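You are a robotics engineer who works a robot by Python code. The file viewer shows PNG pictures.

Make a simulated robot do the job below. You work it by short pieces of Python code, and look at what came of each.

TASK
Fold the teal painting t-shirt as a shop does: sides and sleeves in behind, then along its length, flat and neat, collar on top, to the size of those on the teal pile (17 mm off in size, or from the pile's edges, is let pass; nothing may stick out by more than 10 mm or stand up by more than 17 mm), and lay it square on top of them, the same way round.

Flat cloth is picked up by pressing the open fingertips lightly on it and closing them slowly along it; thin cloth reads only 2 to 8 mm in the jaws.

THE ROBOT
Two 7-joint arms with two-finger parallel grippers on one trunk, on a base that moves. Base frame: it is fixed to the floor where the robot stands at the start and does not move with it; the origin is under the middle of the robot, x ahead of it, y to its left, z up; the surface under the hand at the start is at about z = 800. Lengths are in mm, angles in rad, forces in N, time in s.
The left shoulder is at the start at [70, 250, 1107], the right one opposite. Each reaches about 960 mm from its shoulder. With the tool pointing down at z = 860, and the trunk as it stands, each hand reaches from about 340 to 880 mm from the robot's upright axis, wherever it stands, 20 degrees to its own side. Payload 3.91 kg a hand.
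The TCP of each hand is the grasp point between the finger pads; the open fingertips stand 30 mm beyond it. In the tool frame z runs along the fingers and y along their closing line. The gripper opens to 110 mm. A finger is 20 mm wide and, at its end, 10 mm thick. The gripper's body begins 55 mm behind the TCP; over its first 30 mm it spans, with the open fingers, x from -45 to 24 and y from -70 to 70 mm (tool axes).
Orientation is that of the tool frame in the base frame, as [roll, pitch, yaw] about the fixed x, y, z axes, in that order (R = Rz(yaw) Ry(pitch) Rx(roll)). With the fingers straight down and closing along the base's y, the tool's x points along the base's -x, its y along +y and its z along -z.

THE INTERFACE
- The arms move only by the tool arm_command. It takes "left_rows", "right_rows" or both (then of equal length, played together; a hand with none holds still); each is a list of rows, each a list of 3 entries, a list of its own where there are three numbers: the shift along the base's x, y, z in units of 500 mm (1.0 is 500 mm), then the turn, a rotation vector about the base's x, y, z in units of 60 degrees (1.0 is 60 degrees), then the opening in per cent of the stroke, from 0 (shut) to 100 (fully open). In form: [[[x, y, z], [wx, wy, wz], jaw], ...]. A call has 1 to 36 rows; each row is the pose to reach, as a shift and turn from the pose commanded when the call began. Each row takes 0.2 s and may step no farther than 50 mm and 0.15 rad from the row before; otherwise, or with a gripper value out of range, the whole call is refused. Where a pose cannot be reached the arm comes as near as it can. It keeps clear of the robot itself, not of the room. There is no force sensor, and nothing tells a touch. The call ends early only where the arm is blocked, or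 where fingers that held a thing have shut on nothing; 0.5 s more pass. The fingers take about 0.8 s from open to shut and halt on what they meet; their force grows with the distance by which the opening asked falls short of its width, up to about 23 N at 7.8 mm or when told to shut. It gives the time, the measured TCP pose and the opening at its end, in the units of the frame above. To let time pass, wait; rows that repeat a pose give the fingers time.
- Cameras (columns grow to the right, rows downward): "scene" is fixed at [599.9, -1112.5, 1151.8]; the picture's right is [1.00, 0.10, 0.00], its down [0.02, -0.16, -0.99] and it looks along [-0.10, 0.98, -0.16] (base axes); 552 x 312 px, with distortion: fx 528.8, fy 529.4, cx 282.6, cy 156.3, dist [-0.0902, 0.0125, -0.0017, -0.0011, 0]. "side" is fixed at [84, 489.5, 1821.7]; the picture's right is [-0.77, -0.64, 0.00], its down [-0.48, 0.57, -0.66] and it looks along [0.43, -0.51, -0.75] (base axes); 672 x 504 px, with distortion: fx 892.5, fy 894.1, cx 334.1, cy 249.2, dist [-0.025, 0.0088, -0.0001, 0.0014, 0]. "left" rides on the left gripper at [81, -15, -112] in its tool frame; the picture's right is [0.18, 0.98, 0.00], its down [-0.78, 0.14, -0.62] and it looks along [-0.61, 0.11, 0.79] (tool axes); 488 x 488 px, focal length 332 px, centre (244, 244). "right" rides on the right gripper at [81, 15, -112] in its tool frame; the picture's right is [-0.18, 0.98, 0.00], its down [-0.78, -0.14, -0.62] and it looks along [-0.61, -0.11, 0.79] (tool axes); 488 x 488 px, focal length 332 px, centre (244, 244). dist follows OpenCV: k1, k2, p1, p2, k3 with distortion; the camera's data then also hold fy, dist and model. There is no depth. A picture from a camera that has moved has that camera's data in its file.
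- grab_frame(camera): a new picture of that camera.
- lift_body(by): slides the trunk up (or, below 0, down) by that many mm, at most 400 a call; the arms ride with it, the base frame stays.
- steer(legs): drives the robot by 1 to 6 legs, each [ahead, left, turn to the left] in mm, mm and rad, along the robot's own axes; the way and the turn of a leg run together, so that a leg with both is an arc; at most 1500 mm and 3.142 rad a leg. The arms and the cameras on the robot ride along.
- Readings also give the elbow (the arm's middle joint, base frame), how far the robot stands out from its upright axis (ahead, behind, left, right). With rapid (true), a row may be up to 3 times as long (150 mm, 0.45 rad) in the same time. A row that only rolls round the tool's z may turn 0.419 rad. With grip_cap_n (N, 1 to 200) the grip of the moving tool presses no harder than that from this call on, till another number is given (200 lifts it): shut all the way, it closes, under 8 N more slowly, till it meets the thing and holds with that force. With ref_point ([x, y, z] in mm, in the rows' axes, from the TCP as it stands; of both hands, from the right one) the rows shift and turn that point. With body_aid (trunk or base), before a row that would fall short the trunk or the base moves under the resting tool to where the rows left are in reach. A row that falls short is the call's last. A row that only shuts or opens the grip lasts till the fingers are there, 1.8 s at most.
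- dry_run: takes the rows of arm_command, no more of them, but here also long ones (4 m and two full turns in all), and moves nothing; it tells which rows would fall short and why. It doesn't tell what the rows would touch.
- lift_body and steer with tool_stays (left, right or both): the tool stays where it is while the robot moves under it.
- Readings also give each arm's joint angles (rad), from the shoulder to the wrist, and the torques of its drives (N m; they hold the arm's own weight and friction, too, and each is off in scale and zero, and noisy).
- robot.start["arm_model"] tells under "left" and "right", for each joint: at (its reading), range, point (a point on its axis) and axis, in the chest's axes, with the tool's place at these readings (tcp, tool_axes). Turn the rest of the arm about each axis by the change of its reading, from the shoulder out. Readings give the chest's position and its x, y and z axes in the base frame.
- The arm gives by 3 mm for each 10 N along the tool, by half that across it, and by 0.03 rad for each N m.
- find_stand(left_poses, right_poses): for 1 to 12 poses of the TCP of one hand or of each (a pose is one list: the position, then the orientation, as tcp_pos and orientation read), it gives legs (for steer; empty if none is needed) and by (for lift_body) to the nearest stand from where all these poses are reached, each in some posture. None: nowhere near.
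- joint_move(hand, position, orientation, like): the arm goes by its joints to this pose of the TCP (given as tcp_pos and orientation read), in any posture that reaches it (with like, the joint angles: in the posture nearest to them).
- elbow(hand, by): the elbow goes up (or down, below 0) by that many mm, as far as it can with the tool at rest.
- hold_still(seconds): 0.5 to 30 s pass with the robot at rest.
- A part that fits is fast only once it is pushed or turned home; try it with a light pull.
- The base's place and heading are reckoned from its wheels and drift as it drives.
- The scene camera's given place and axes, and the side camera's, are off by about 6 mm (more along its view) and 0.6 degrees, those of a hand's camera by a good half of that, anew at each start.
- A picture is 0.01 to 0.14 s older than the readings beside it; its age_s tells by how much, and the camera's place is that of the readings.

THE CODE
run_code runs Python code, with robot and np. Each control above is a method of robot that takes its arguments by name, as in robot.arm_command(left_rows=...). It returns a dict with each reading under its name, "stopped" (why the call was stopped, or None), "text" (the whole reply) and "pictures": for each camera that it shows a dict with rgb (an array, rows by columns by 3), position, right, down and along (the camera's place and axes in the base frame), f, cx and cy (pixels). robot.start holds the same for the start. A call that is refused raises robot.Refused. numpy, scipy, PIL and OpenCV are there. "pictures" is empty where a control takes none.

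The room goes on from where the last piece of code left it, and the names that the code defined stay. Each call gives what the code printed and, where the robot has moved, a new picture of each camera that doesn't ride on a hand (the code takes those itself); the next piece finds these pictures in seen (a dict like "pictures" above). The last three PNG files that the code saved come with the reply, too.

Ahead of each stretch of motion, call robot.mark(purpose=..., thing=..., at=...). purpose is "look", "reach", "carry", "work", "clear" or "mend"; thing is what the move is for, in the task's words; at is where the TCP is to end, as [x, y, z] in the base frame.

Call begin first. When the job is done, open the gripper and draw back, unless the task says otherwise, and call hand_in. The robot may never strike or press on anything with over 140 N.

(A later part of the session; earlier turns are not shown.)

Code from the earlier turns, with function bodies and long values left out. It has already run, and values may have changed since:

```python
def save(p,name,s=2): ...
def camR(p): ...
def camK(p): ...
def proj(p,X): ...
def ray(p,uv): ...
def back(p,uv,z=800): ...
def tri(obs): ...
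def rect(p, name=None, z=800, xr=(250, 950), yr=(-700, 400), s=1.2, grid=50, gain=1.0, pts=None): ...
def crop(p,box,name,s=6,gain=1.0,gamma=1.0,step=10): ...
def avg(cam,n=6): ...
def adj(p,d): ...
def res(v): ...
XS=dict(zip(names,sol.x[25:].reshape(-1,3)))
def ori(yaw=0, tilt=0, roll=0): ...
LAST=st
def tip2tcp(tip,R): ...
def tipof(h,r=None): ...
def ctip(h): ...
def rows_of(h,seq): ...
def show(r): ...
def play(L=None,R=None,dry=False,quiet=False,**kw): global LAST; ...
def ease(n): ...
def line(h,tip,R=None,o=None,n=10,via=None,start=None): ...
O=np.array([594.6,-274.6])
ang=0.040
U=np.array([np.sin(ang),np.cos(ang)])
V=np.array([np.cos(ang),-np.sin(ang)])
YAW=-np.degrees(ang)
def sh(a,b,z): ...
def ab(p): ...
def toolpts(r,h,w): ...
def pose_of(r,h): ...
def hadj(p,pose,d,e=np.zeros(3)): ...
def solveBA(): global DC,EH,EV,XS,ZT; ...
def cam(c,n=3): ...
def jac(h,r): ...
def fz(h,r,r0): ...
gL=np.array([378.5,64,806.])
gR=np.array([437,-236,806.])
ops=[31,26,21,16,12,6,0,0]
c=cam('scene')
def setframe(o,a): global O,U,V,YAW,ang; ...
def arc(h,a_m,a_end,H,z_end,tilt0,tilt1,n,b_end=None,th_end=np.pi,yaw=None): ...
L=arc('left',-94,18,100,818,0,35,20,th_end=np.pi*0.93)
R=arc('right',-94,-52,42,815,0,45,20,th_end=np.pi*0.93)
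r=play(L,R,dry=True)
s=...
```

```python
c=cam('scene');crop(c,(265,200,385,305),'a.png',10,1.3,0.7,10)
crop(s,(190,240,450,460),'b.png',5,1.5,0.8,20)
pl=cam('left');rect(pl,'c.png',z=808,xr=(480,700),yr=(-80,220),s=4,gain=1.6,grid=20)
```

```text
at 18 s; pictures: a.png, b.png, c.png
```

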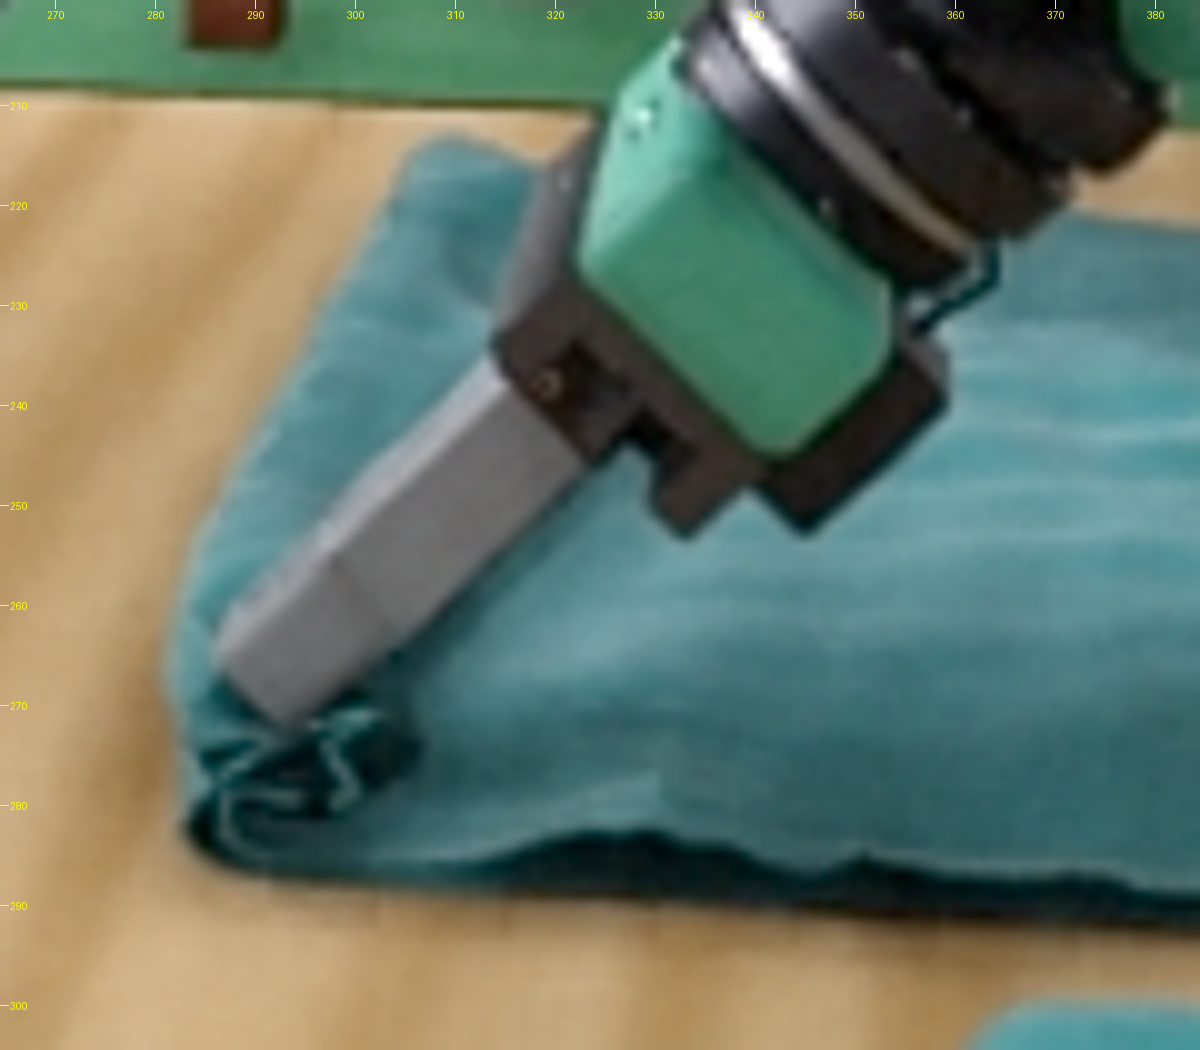

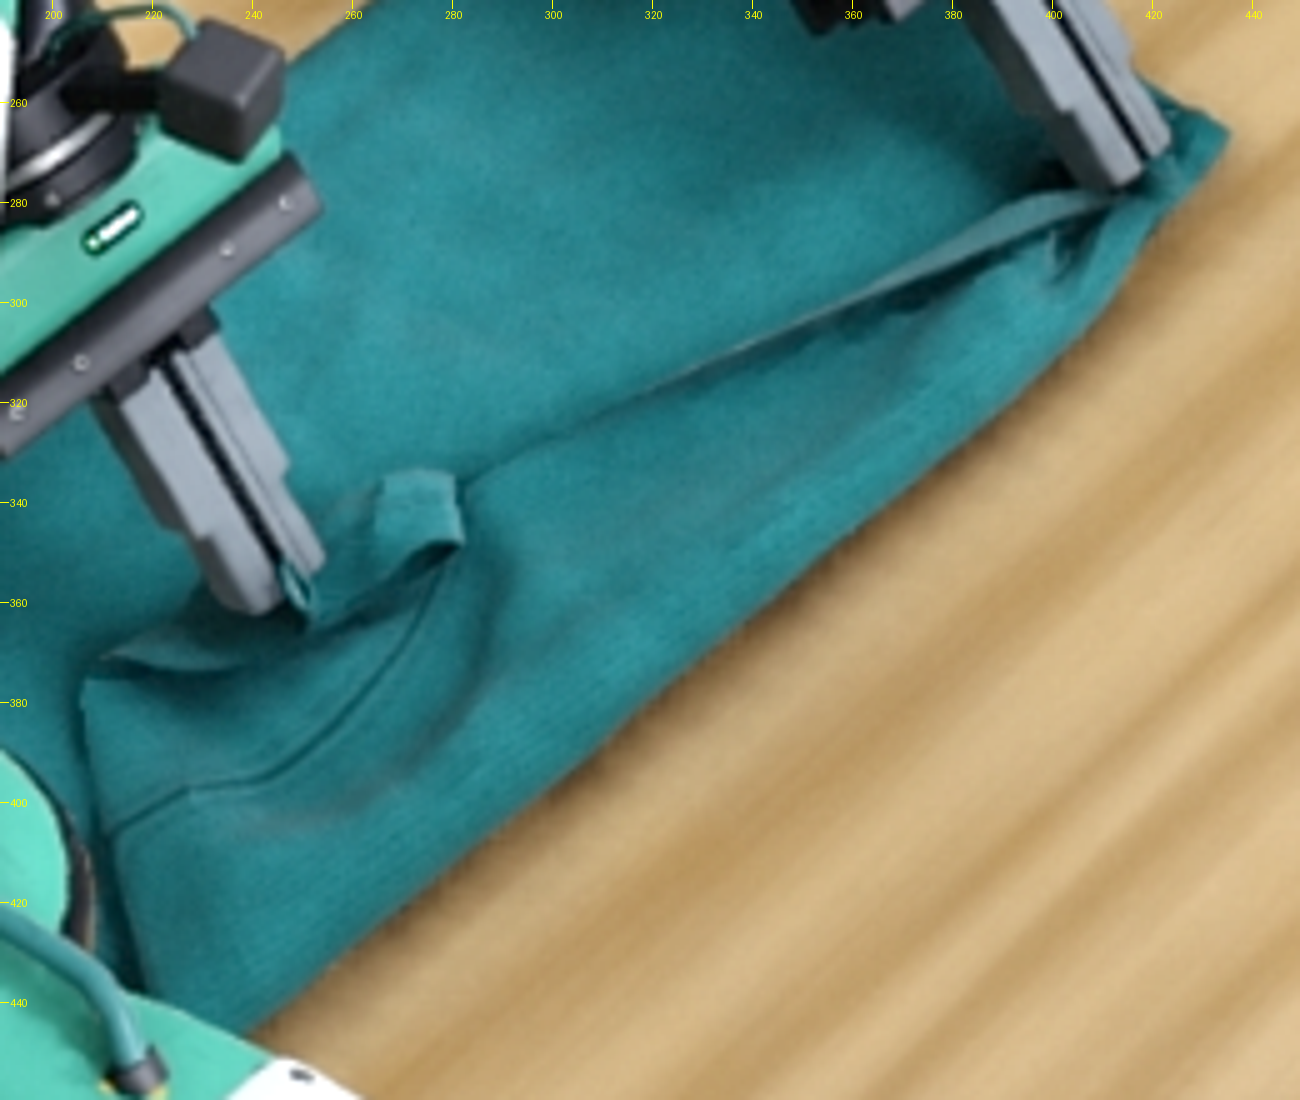

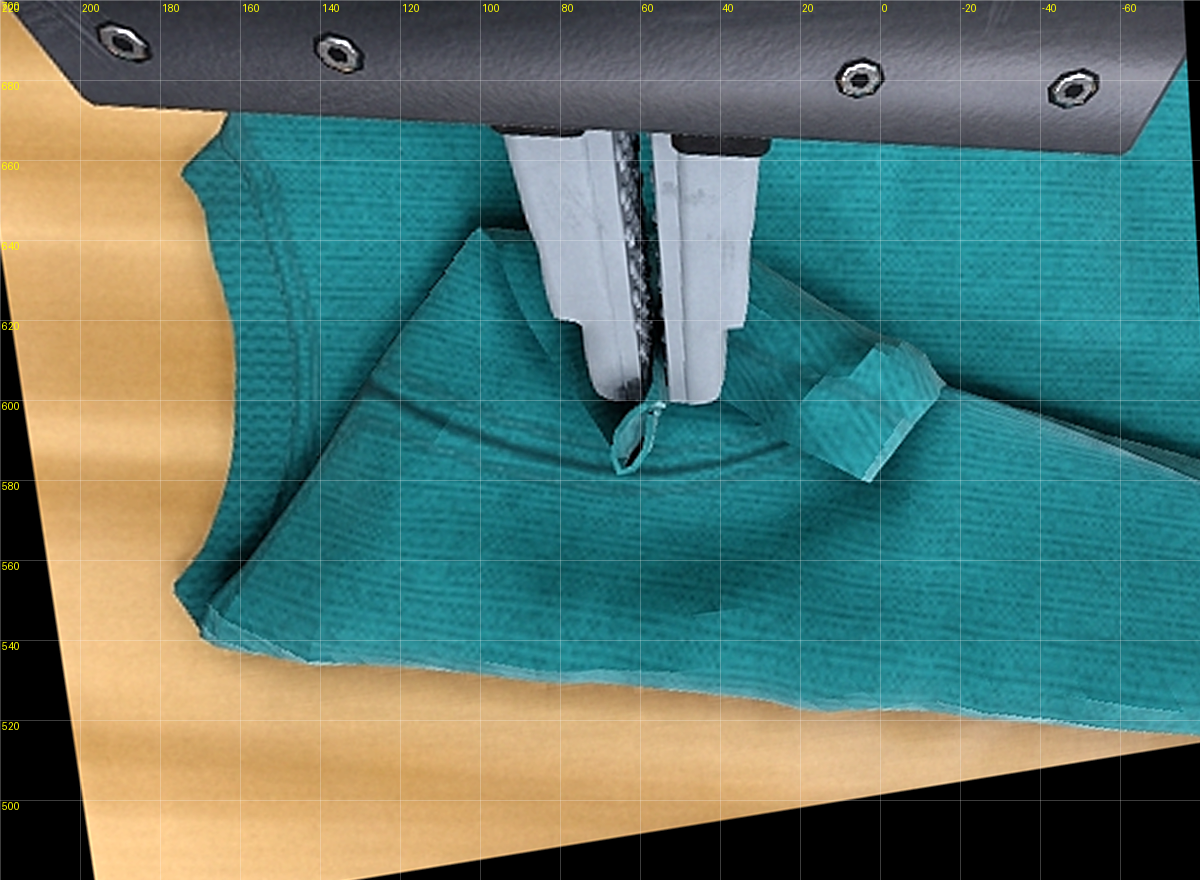

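```python
L=line('left',sh(-28,322,878),ori(YAW,55),0,9,via=sh(-15,322,880));R=line('right',sh(-86,40,836),ori(YAW,60),0,9,via=sh(-70,41,838))
r=play(L,R,dry=True)
if 'every row is in reach' in r['text']:
    robot.mark(purpose='work',thing='set the near fold line of the teal t-shirt',at=list(map(float,tip2tcp(*L[-1][:2]))))
    play(L,R)
    s=cam('side');save(cam('left'),'a.png');c=cam('scene');crop(c,(245,190,385,305),'b.png',8,1.3,0.7,10);rect(s,'c.png',z=805,xr=(400,820),yr=(-340,260),s=2,gain=1.4,grid=50)
```

```text
every row is in reach
t 20.2 stopped None
left tip [569.7  53.9 878.5] err [-0.6  0.4  0.5] rerr [ 0.004 -0.002  0.001] w 3.7 tq [28.45, 1.51, 7.78, -3.05, 0.26, -0.67, -0.24]
right tip [ 496.9 -224.7  836.6] err [-0.8  0.3  0.6] rerr [-0.004 -0.004  0.001] w 3.3 tq [27.7, 1.44, 8.78, -1.8, 0.11, 0.47, 0.11]
at 20 s; pictures: scene, side, a.png, b.png, c.png
```

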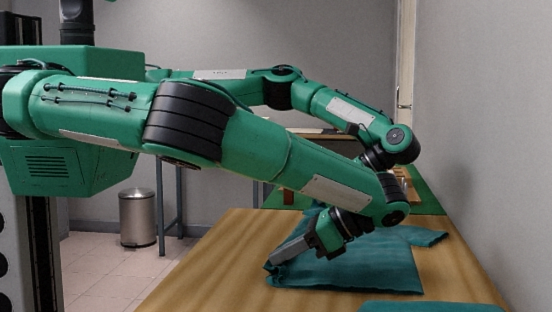

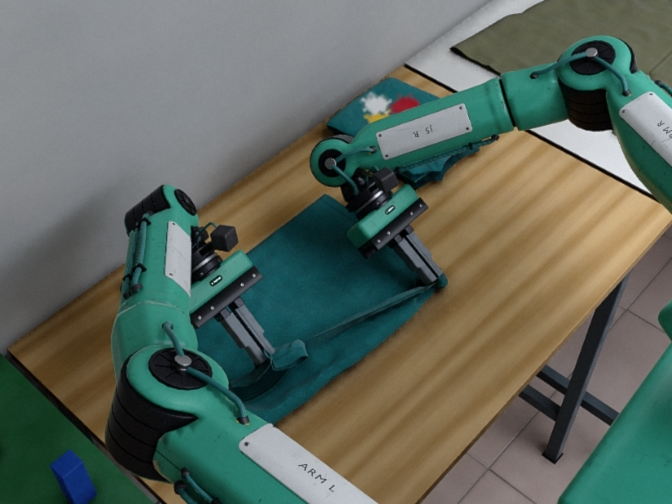

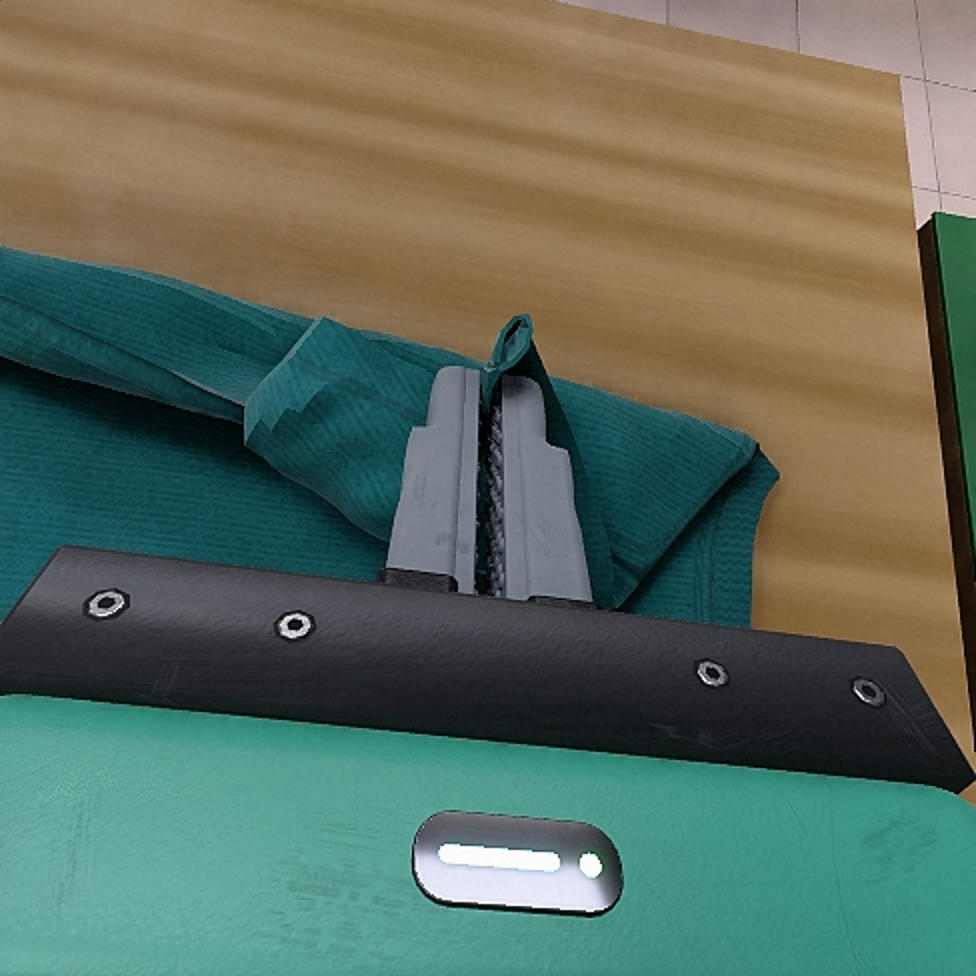

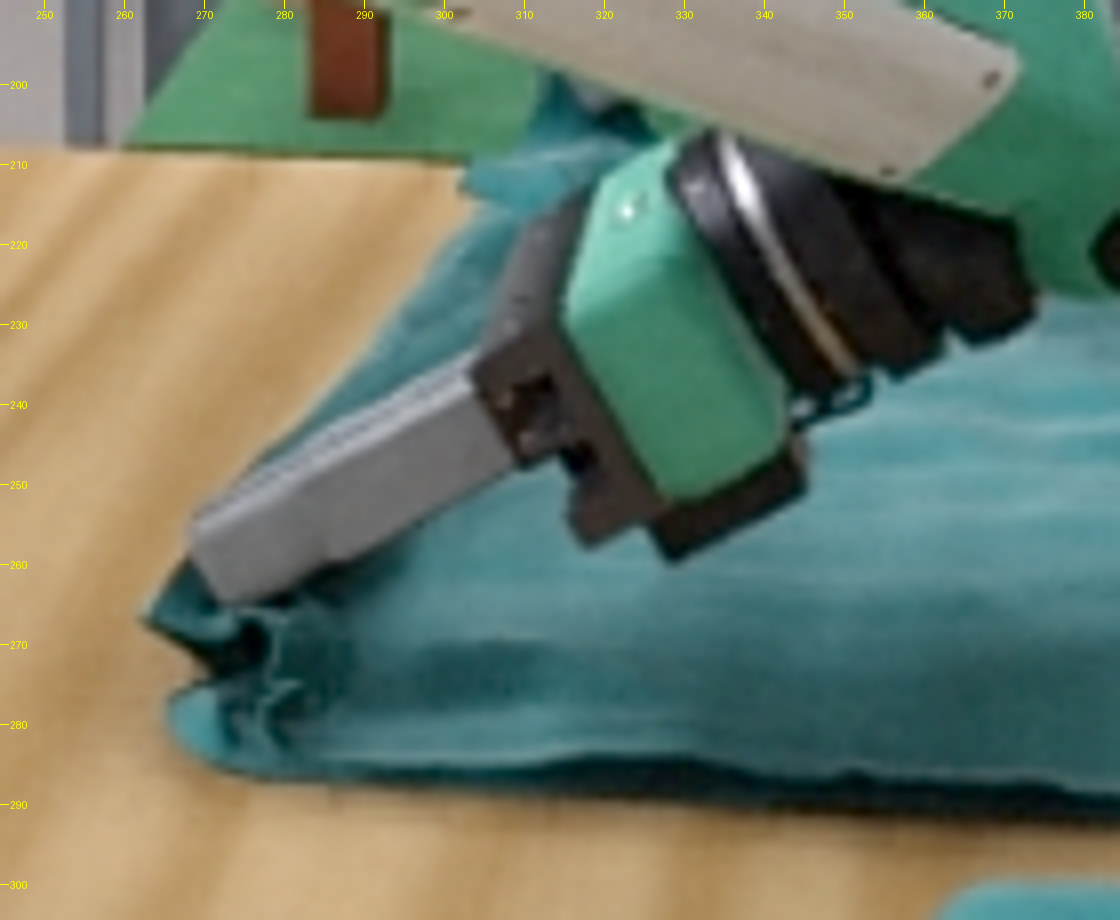

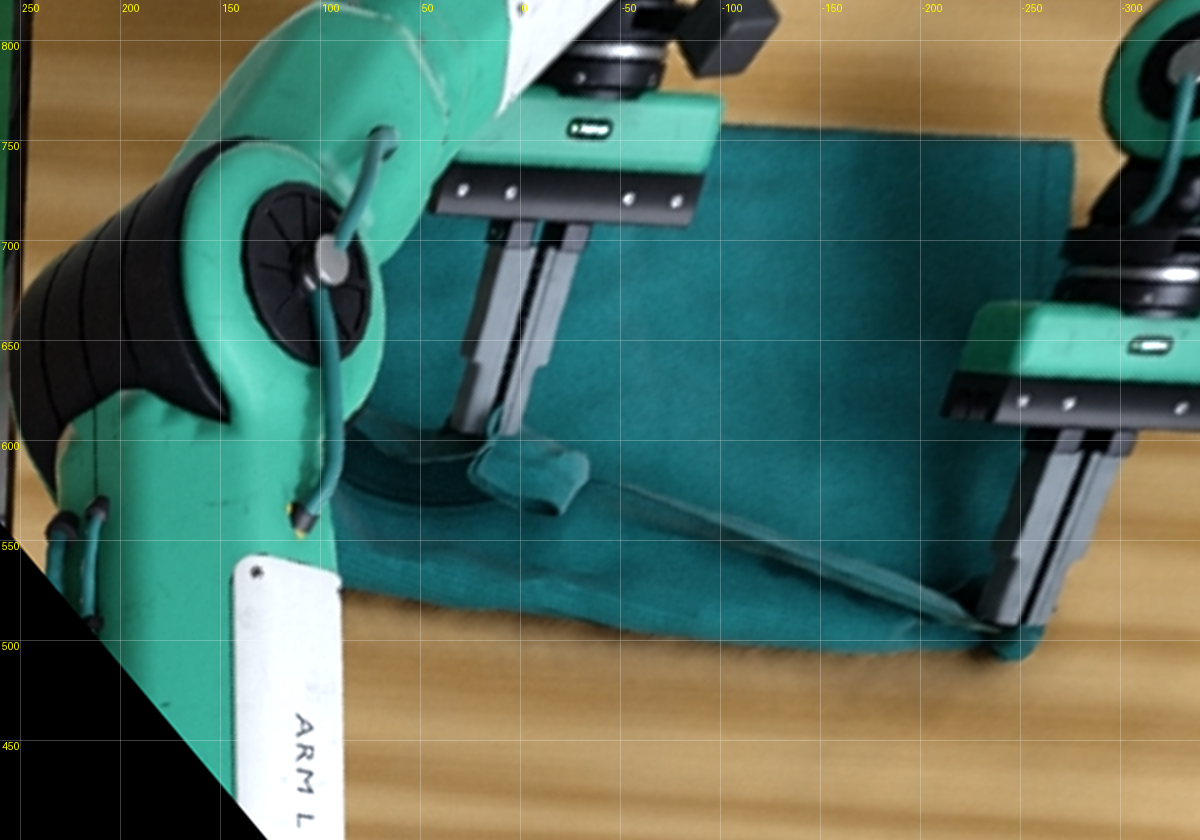

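```python
for tl in (80,70,62):
    L=line('left',sh(-58,324,890),ori(YAW,tl),0,8)
    r=play(L,None,dry=True)
    if 'every row is in reach' in r['text']:break
print(tl,LAST['left_joint angles'])
if 'every row is in reach' in r['text']:
    robot.mark(purpose='work',thing='set the near fold line of the teal t-shirt',at=list(map(float,tip2tcp(*L[-1][:2]))))
    play(L,None)
    s=cam('side');pl=cam('left');save(pl,'a.png');rect(pl,'b.png',z=806,xr=(450,650),yr=(-100,220),s=3,gain=1.6,grid=20);rect(s,'c.png',z=805,xr=(400,820),yr=(-340,260),s=2,gain=1.4,grid=50)
```

```text
left hand would fall short: row 3, 4, 5, 6, 7, 8 (row 3: joint 5, 6 at its end (1 is at the shoulder); short by 3.0 mm and 0.07 rad; no clear posture reaches the last pose from here; it does with the base 100.0 mm ahead and 0.0 to the left; it does with the tool turned by [-0.017, -0.262, 0.0] rad about the base axes; with body_aid the robot looks for a place from which the rows are in reach)
left hand would fall short: row 5, 6, 7, 8 (row 5: joint 5, 6 at its end (1 is at the shoulder); short by 4.0 mm and 0.052 rad; no clear posture reaches the last pose from here; it does with the base 100.0 mm ahead and 0.0 to the left; it does with the tool turned by [-0.087, 0.0, 0.244] rad about the base axes; with body_aid the robot looks for a place from which the rows are in reach)
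every row is in reach
62 [1.632, 0.086, -2.058, 0.894, 2.532, -1.997, 0.716]
t 22.3 stopped None
left tip [539.5  57.2 891.2] err [-0.9  0.1  1.2] rerr [-0.002 -0.003  0.003] w 3.7 tq [26.8, 1.41, 8.03, -3.98, 0.36, -0.83, -0.16]
right tip [ 496.9 -224.5  836.4] err [-0.8  0.6  0.4] rerr [-0.003 -0.003 -0.001] w 3.3 tq [28.41, 1.63, 8.73, -1.49, 0.15, 0.43, 0.13]
at 22 s; pictures: scene, side, a.png, b.png, c.png
```

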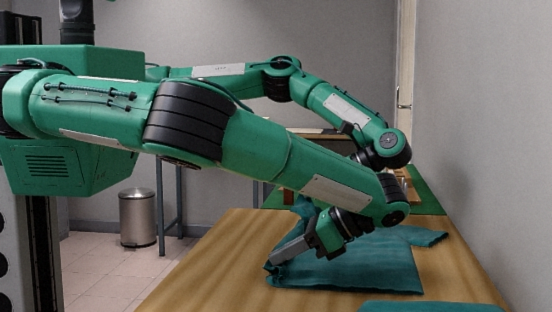

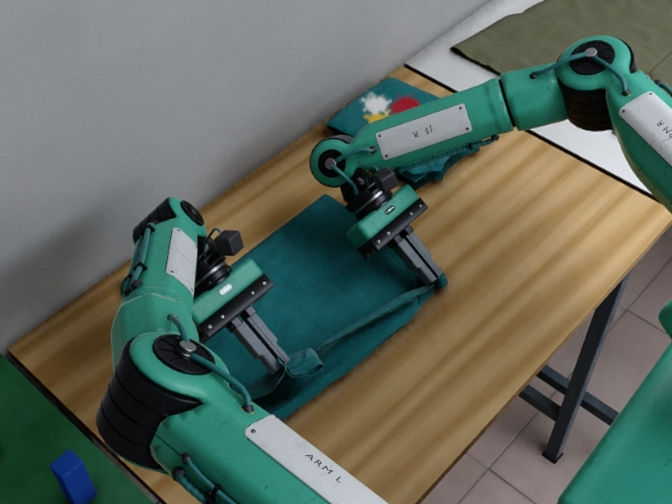

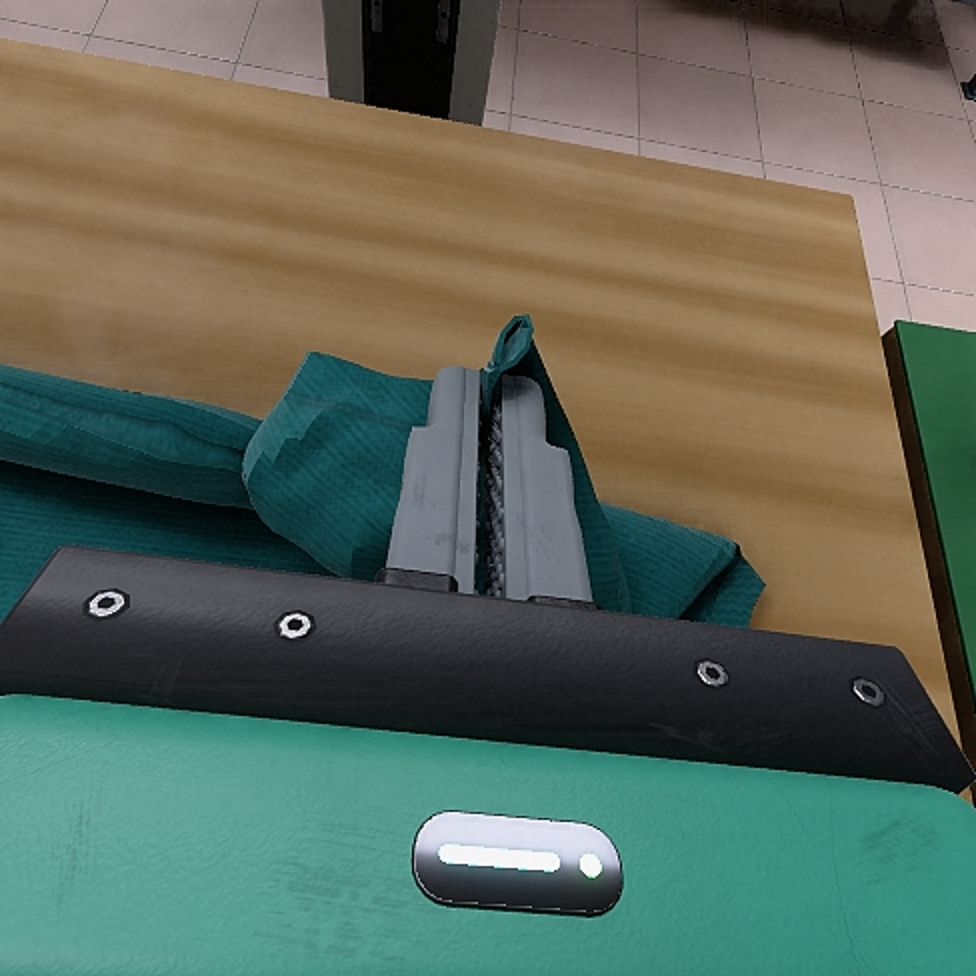

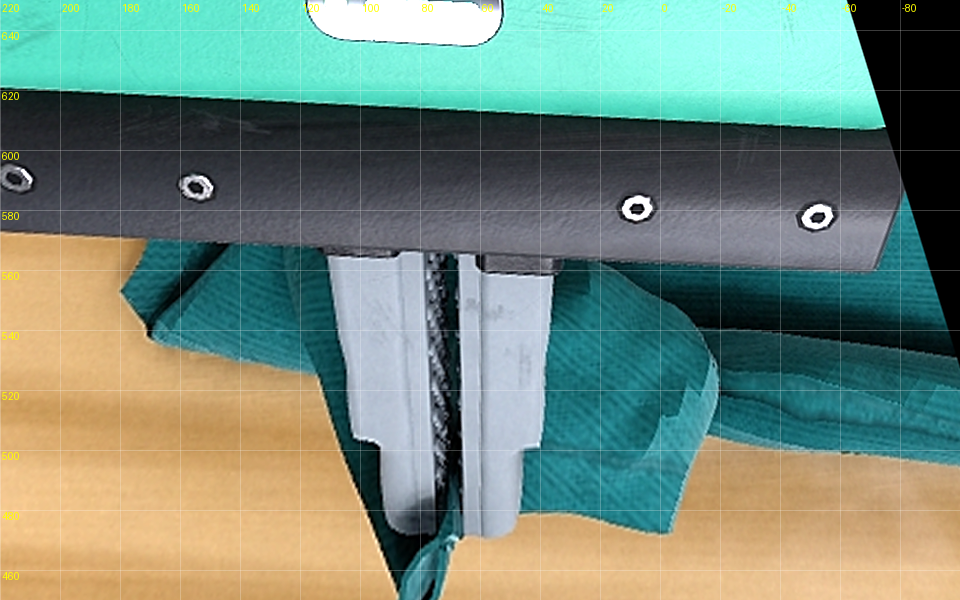

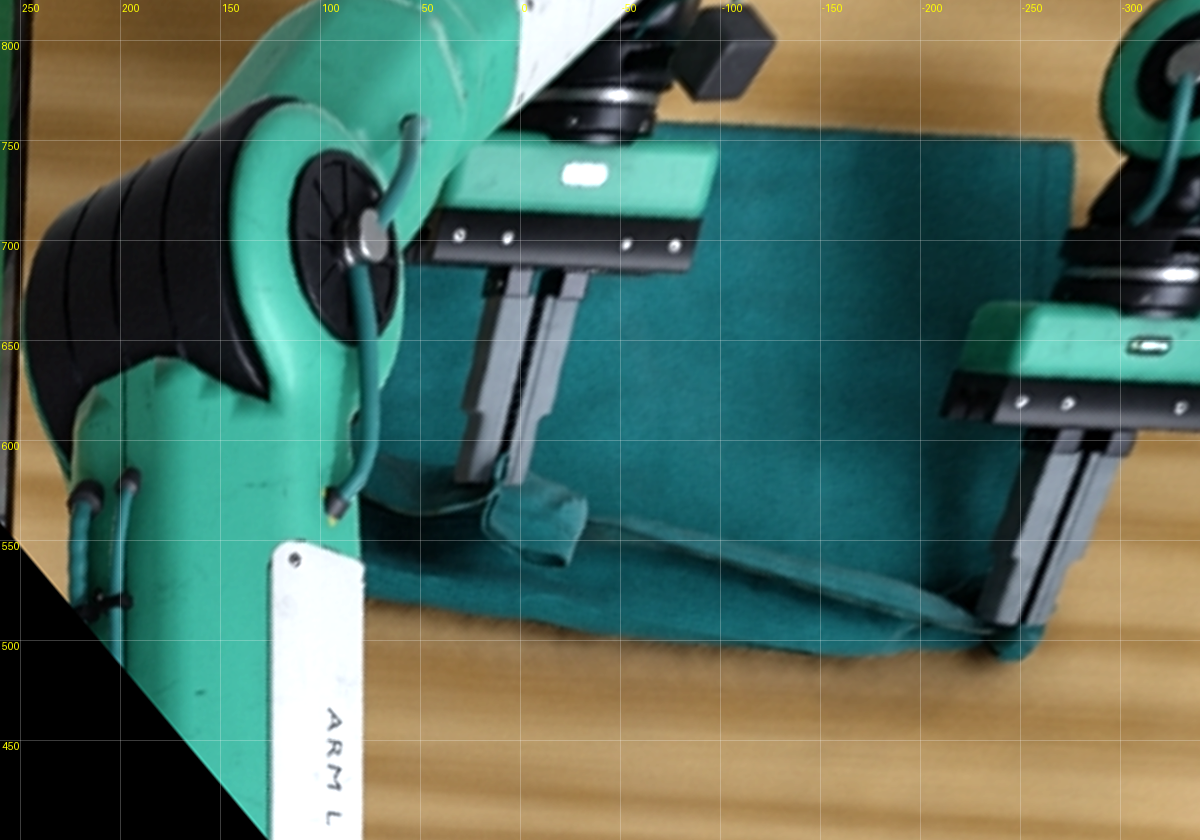

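```python
L=line('left',sh(-112,324,918),ori(YAW,62),0,8,via=sh(-75,324,918))
r=play(L,None,dry=True)
if 'every row is in reach' in r['text']:
    robot.mark(purpose='mend',thing='roll the near fold of the teal t-shirt back to its line',at=list(map(float,tip2tcp(*L[-1][:2]))))
    play(L,None)
    s=cam('side');pl=cam('left');save(pl,'a.png');c=cam('scene');crop(c,(245,170,385,305),'b.png',7,1.3,0.7,10);rect(s,'c.png',z=805,xr=(400,820),yr=(-340,260),s=2,gain=1.4,grid=50)
```

```text
every row is in reach
t 24.2 stopped None
left tip [485.9  60.8 918.5] err [-0.6  0.9  0.5] rerr [ 0.     0.003 -0.001] w 3.7 tq [26.92, 1.97, 9.23, -2.41, 0.69, -0.67, -0.17]
right tip [ 496.8 -224.2  836.6] err [-0.9  0.9  0.6] rerr [-0.003 -0.003  0.   ] w 3.3 tq [28.25, 1.8, 8.67, -1.37, 0.09, 0.46, 0.14]
at 25 s; pictures: scene, side, a.png, b.png, c.png
```

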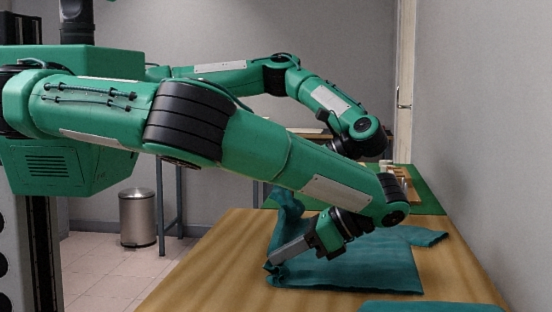

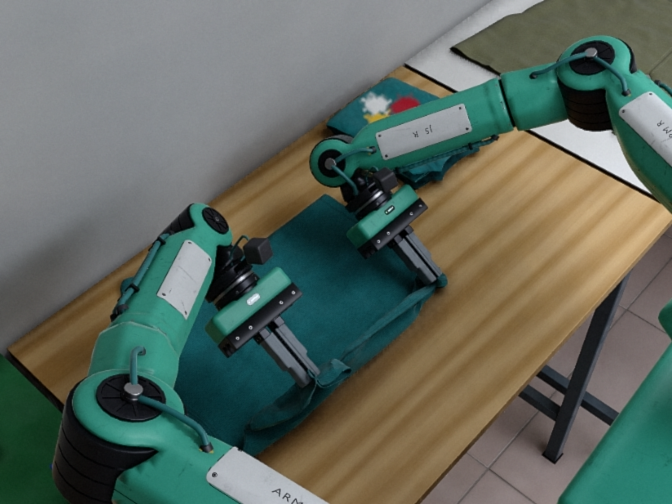

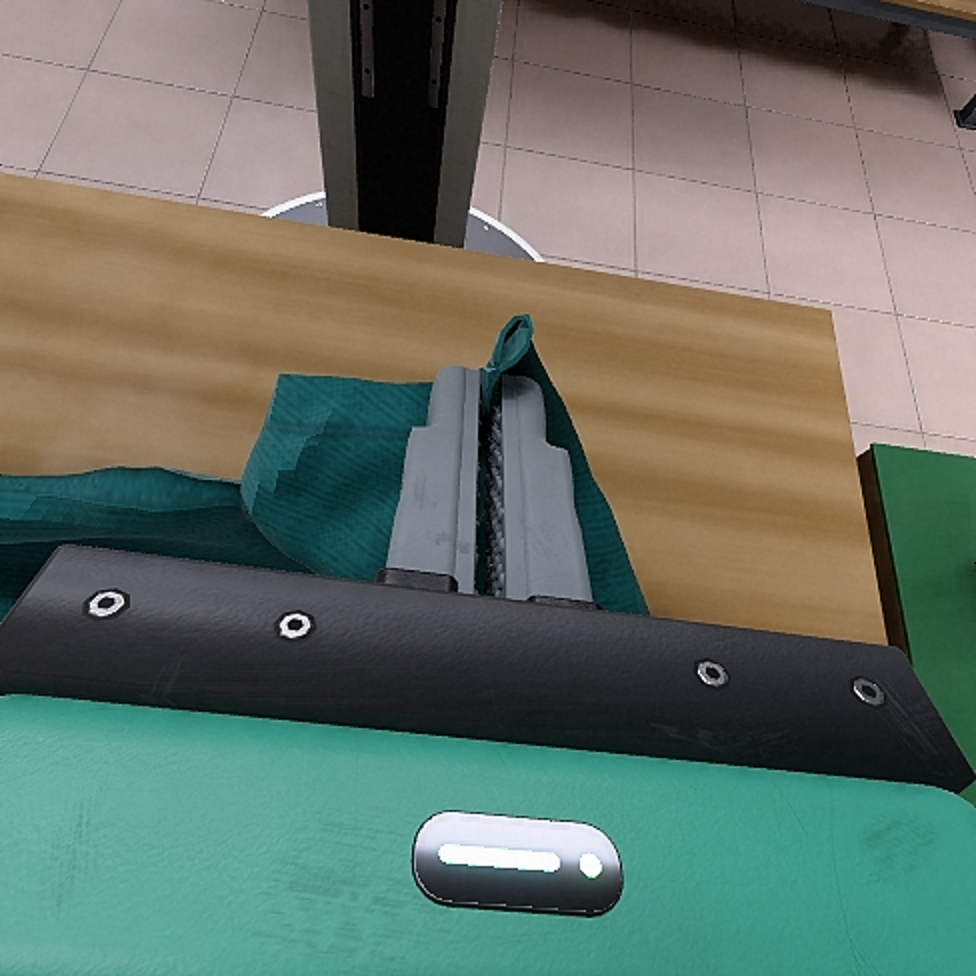

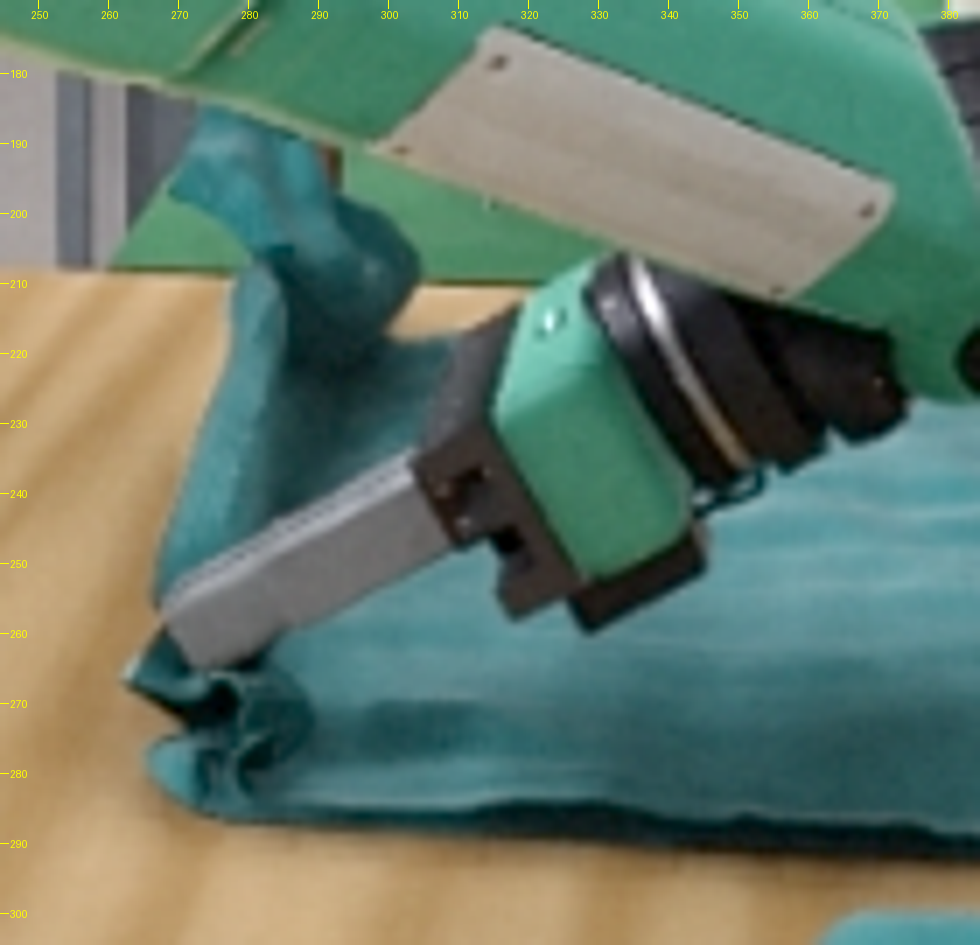

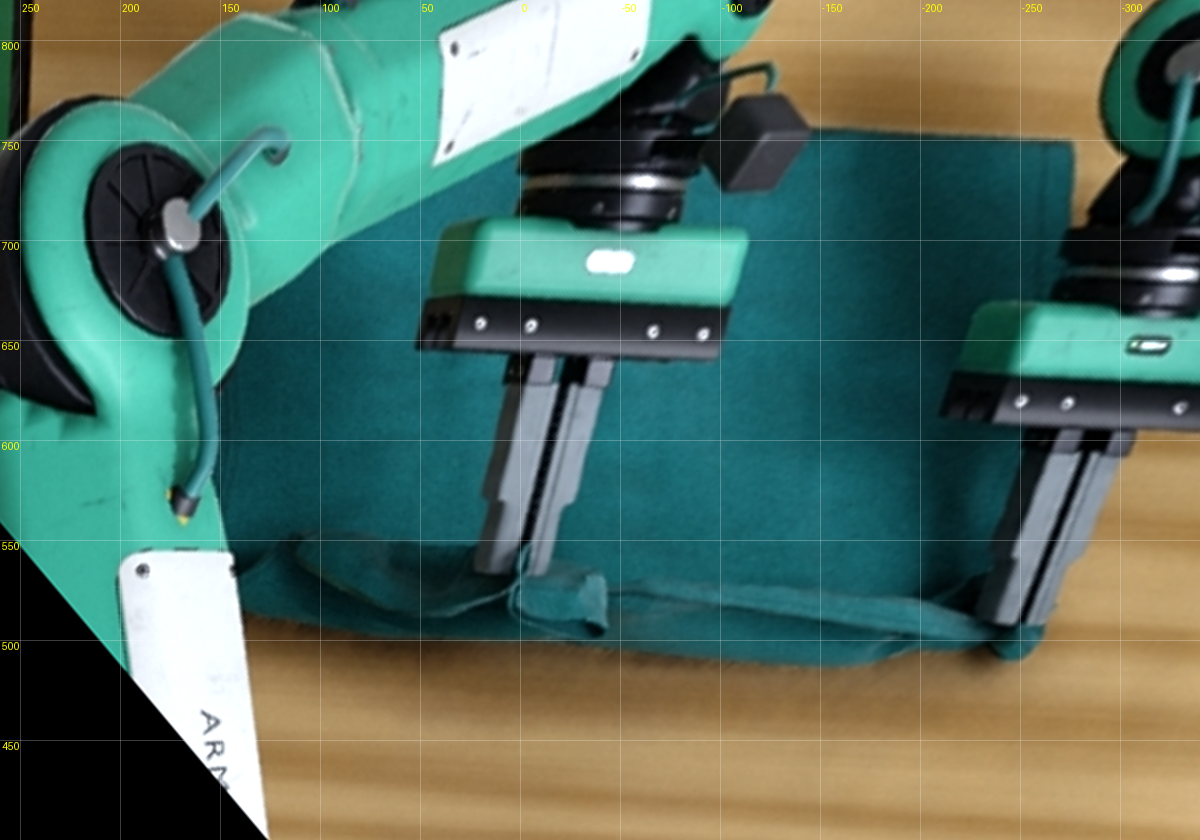

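```python
L=line('left',sh(-52,324,862),ori(YAW,60),0,9,via=sh(-78,324,895))
R=line('right',sh(-78,40,826),ori(YAW,60),0,9)
r=play(L,R,dry=True)
if 'every row is in reach' in r['text']:
    robot.mark(purpose='work',thing='lay the near side and sleeve of the teal t-shirt down',at=list(map(float,tip2tcp(*L[-1][:2]))))
    play(L,R)
    s=cam('side');pl=cam('left');save(pl,'a.png');rect(pl,'b.png',z=806,xr=(450,650),yr=(-100,220),s=3,gain=1.6,grid=20);rect(s,'c.png',z=805,xr=(400,820),yr=(-340,260),s=2,gain=1.4,grid=50)
```

```text
every row is in reach
t 27.0 stopped None
left tip [545.7  57.1 862.8] err [-0.8  0.3  0.8] rerr [ 0.003 -0.     0.002] w 3.7 tq [28.0, 0.74, 7.92, -2.22, 0.36, -0.7, -0.22]
right tip [ 504.8 -224.7  826.4] err [-0.9  0.8  0.4] rerr [-0.003 -0.003 -0.001] w 3.3 tq [28.61, 1.73, 8.56, -1.23, 0.07, 0.33, 0.15]
at 27 s; pictures: scene, side, a.png, b.png, c.png
```

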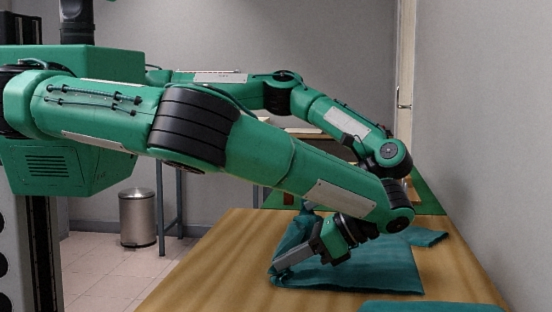

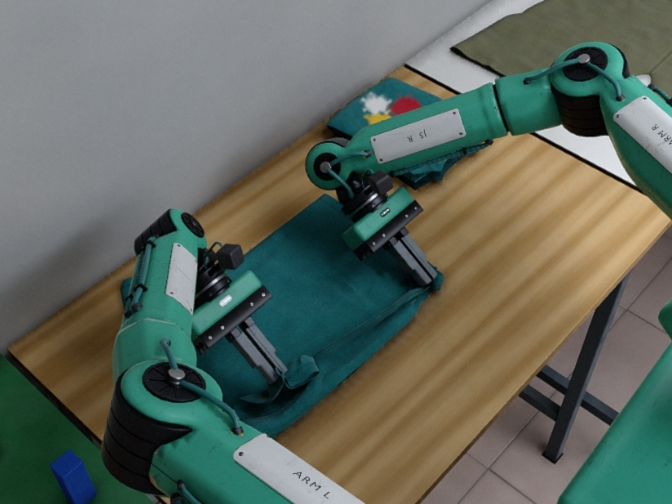

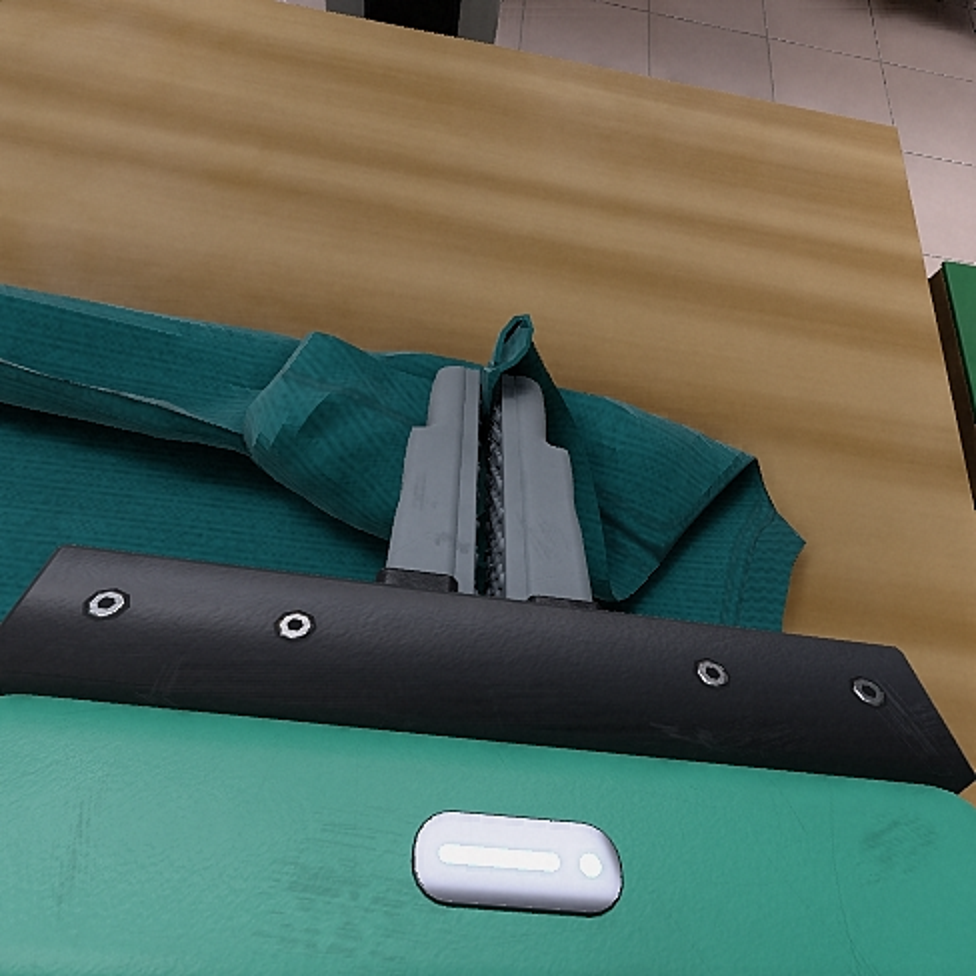

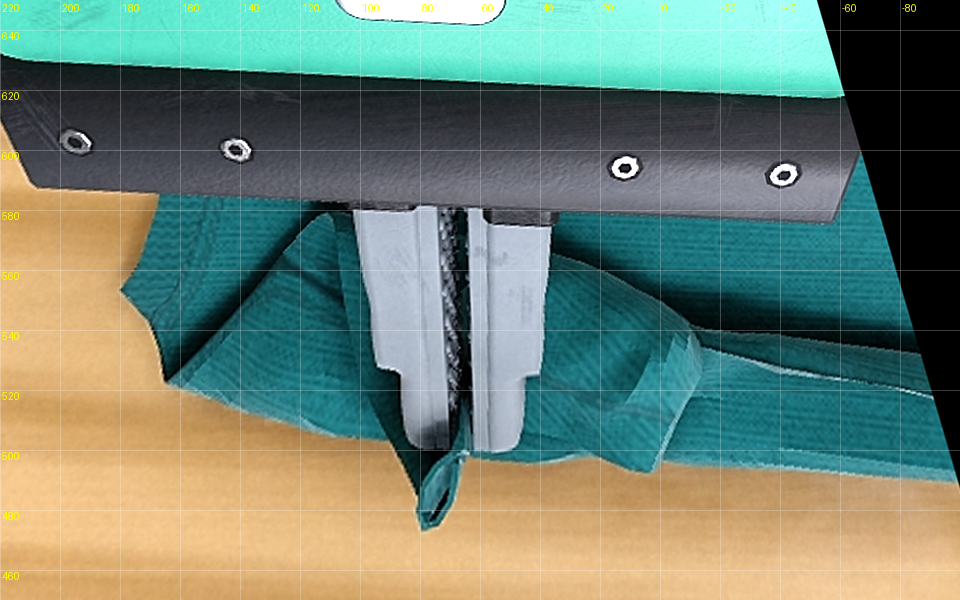

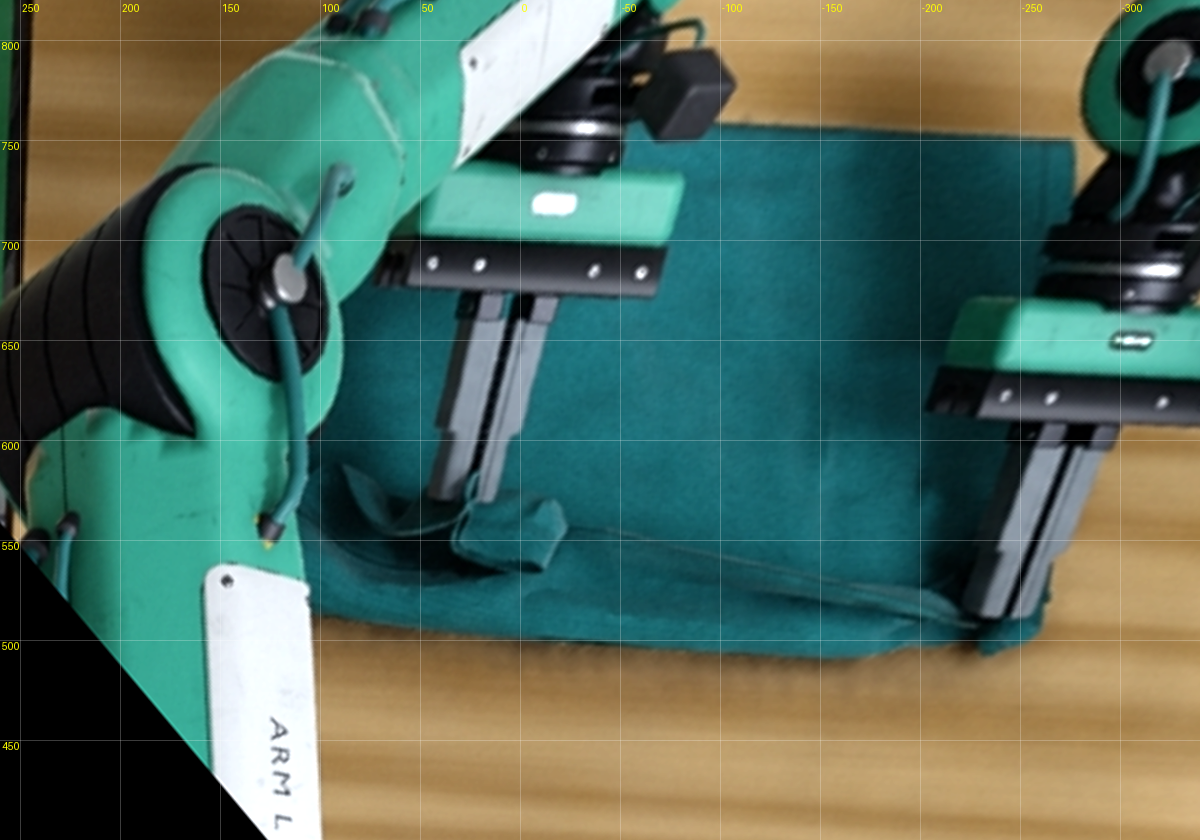

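```python
robot.mark(purpose='clear',thing='let go of the near side of the teal t-shirt',at=list(map(float,tip2tcp(sh(40,324,900),ori(YAW,30)))))
L=[(sh(-46,324,863),ori(YAW,60),0),(sh(-38,324,864),ori(YAW,59),0),(sh(-30,324,864),ori(YAW,57),14),(sh(-18,324,865),ori(YAW,54),28),(sh(0,324,872),ori(YAW,48),36),(sh(20,324,885),ori(YAW,41),36),(sh(34,324,896),ori(YAW,34),36),(sh(40,324,902),ori(YAW,28),36)]
R=[(sh(-76,40,826),ori(YAW,60),0),(sh(-72,40,826),ori(YAW,59),0),(sh(-68,40,826),ori(YAW,57),14),(sh(-60,40,828),ori(YAW,54),28),(sh(-42,40,838),ori(YAW,48),36),(sh(-15,40,858),ori(YAW,41),36),(sh(10,40,880),ori(YAW,34),36),(sh(25,40,895),ori(YAW,28),36)]
r=play(L,R,dry=True)
if 'every row is in reach' in r['text']:
    play(L,R)
    s=cam('side');pl=cam('left');save(pl,'a.png');save(cam('right'),'b.png');rect(s,'c.png',z=805,xr=(400,820),yr=(-340,260),s=2,gain=1.4,grid=50)
```

```text
every row is in reach
t 30.0 stopped None
left tip [636.4  53.2 903.3] err [-1.8  1.2  1.3] rerr [0.001 0.003 0.005] w 35.5 tq [27.58, 1.57, 7.66, -3.47, 0.22, -0.34, -0.13]
right tip [ 607.9 -230.4  895.7] err [-0.6  0.5  0.7] rerr [ 0.003  0.005 -0.   ] w 35.5 tq [28.96, 0.21, 9.46, -2.96, 0.02, 0.17, 0.16]
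at 30 s; pictures: scene, side, a.png, b.png, c.png
```

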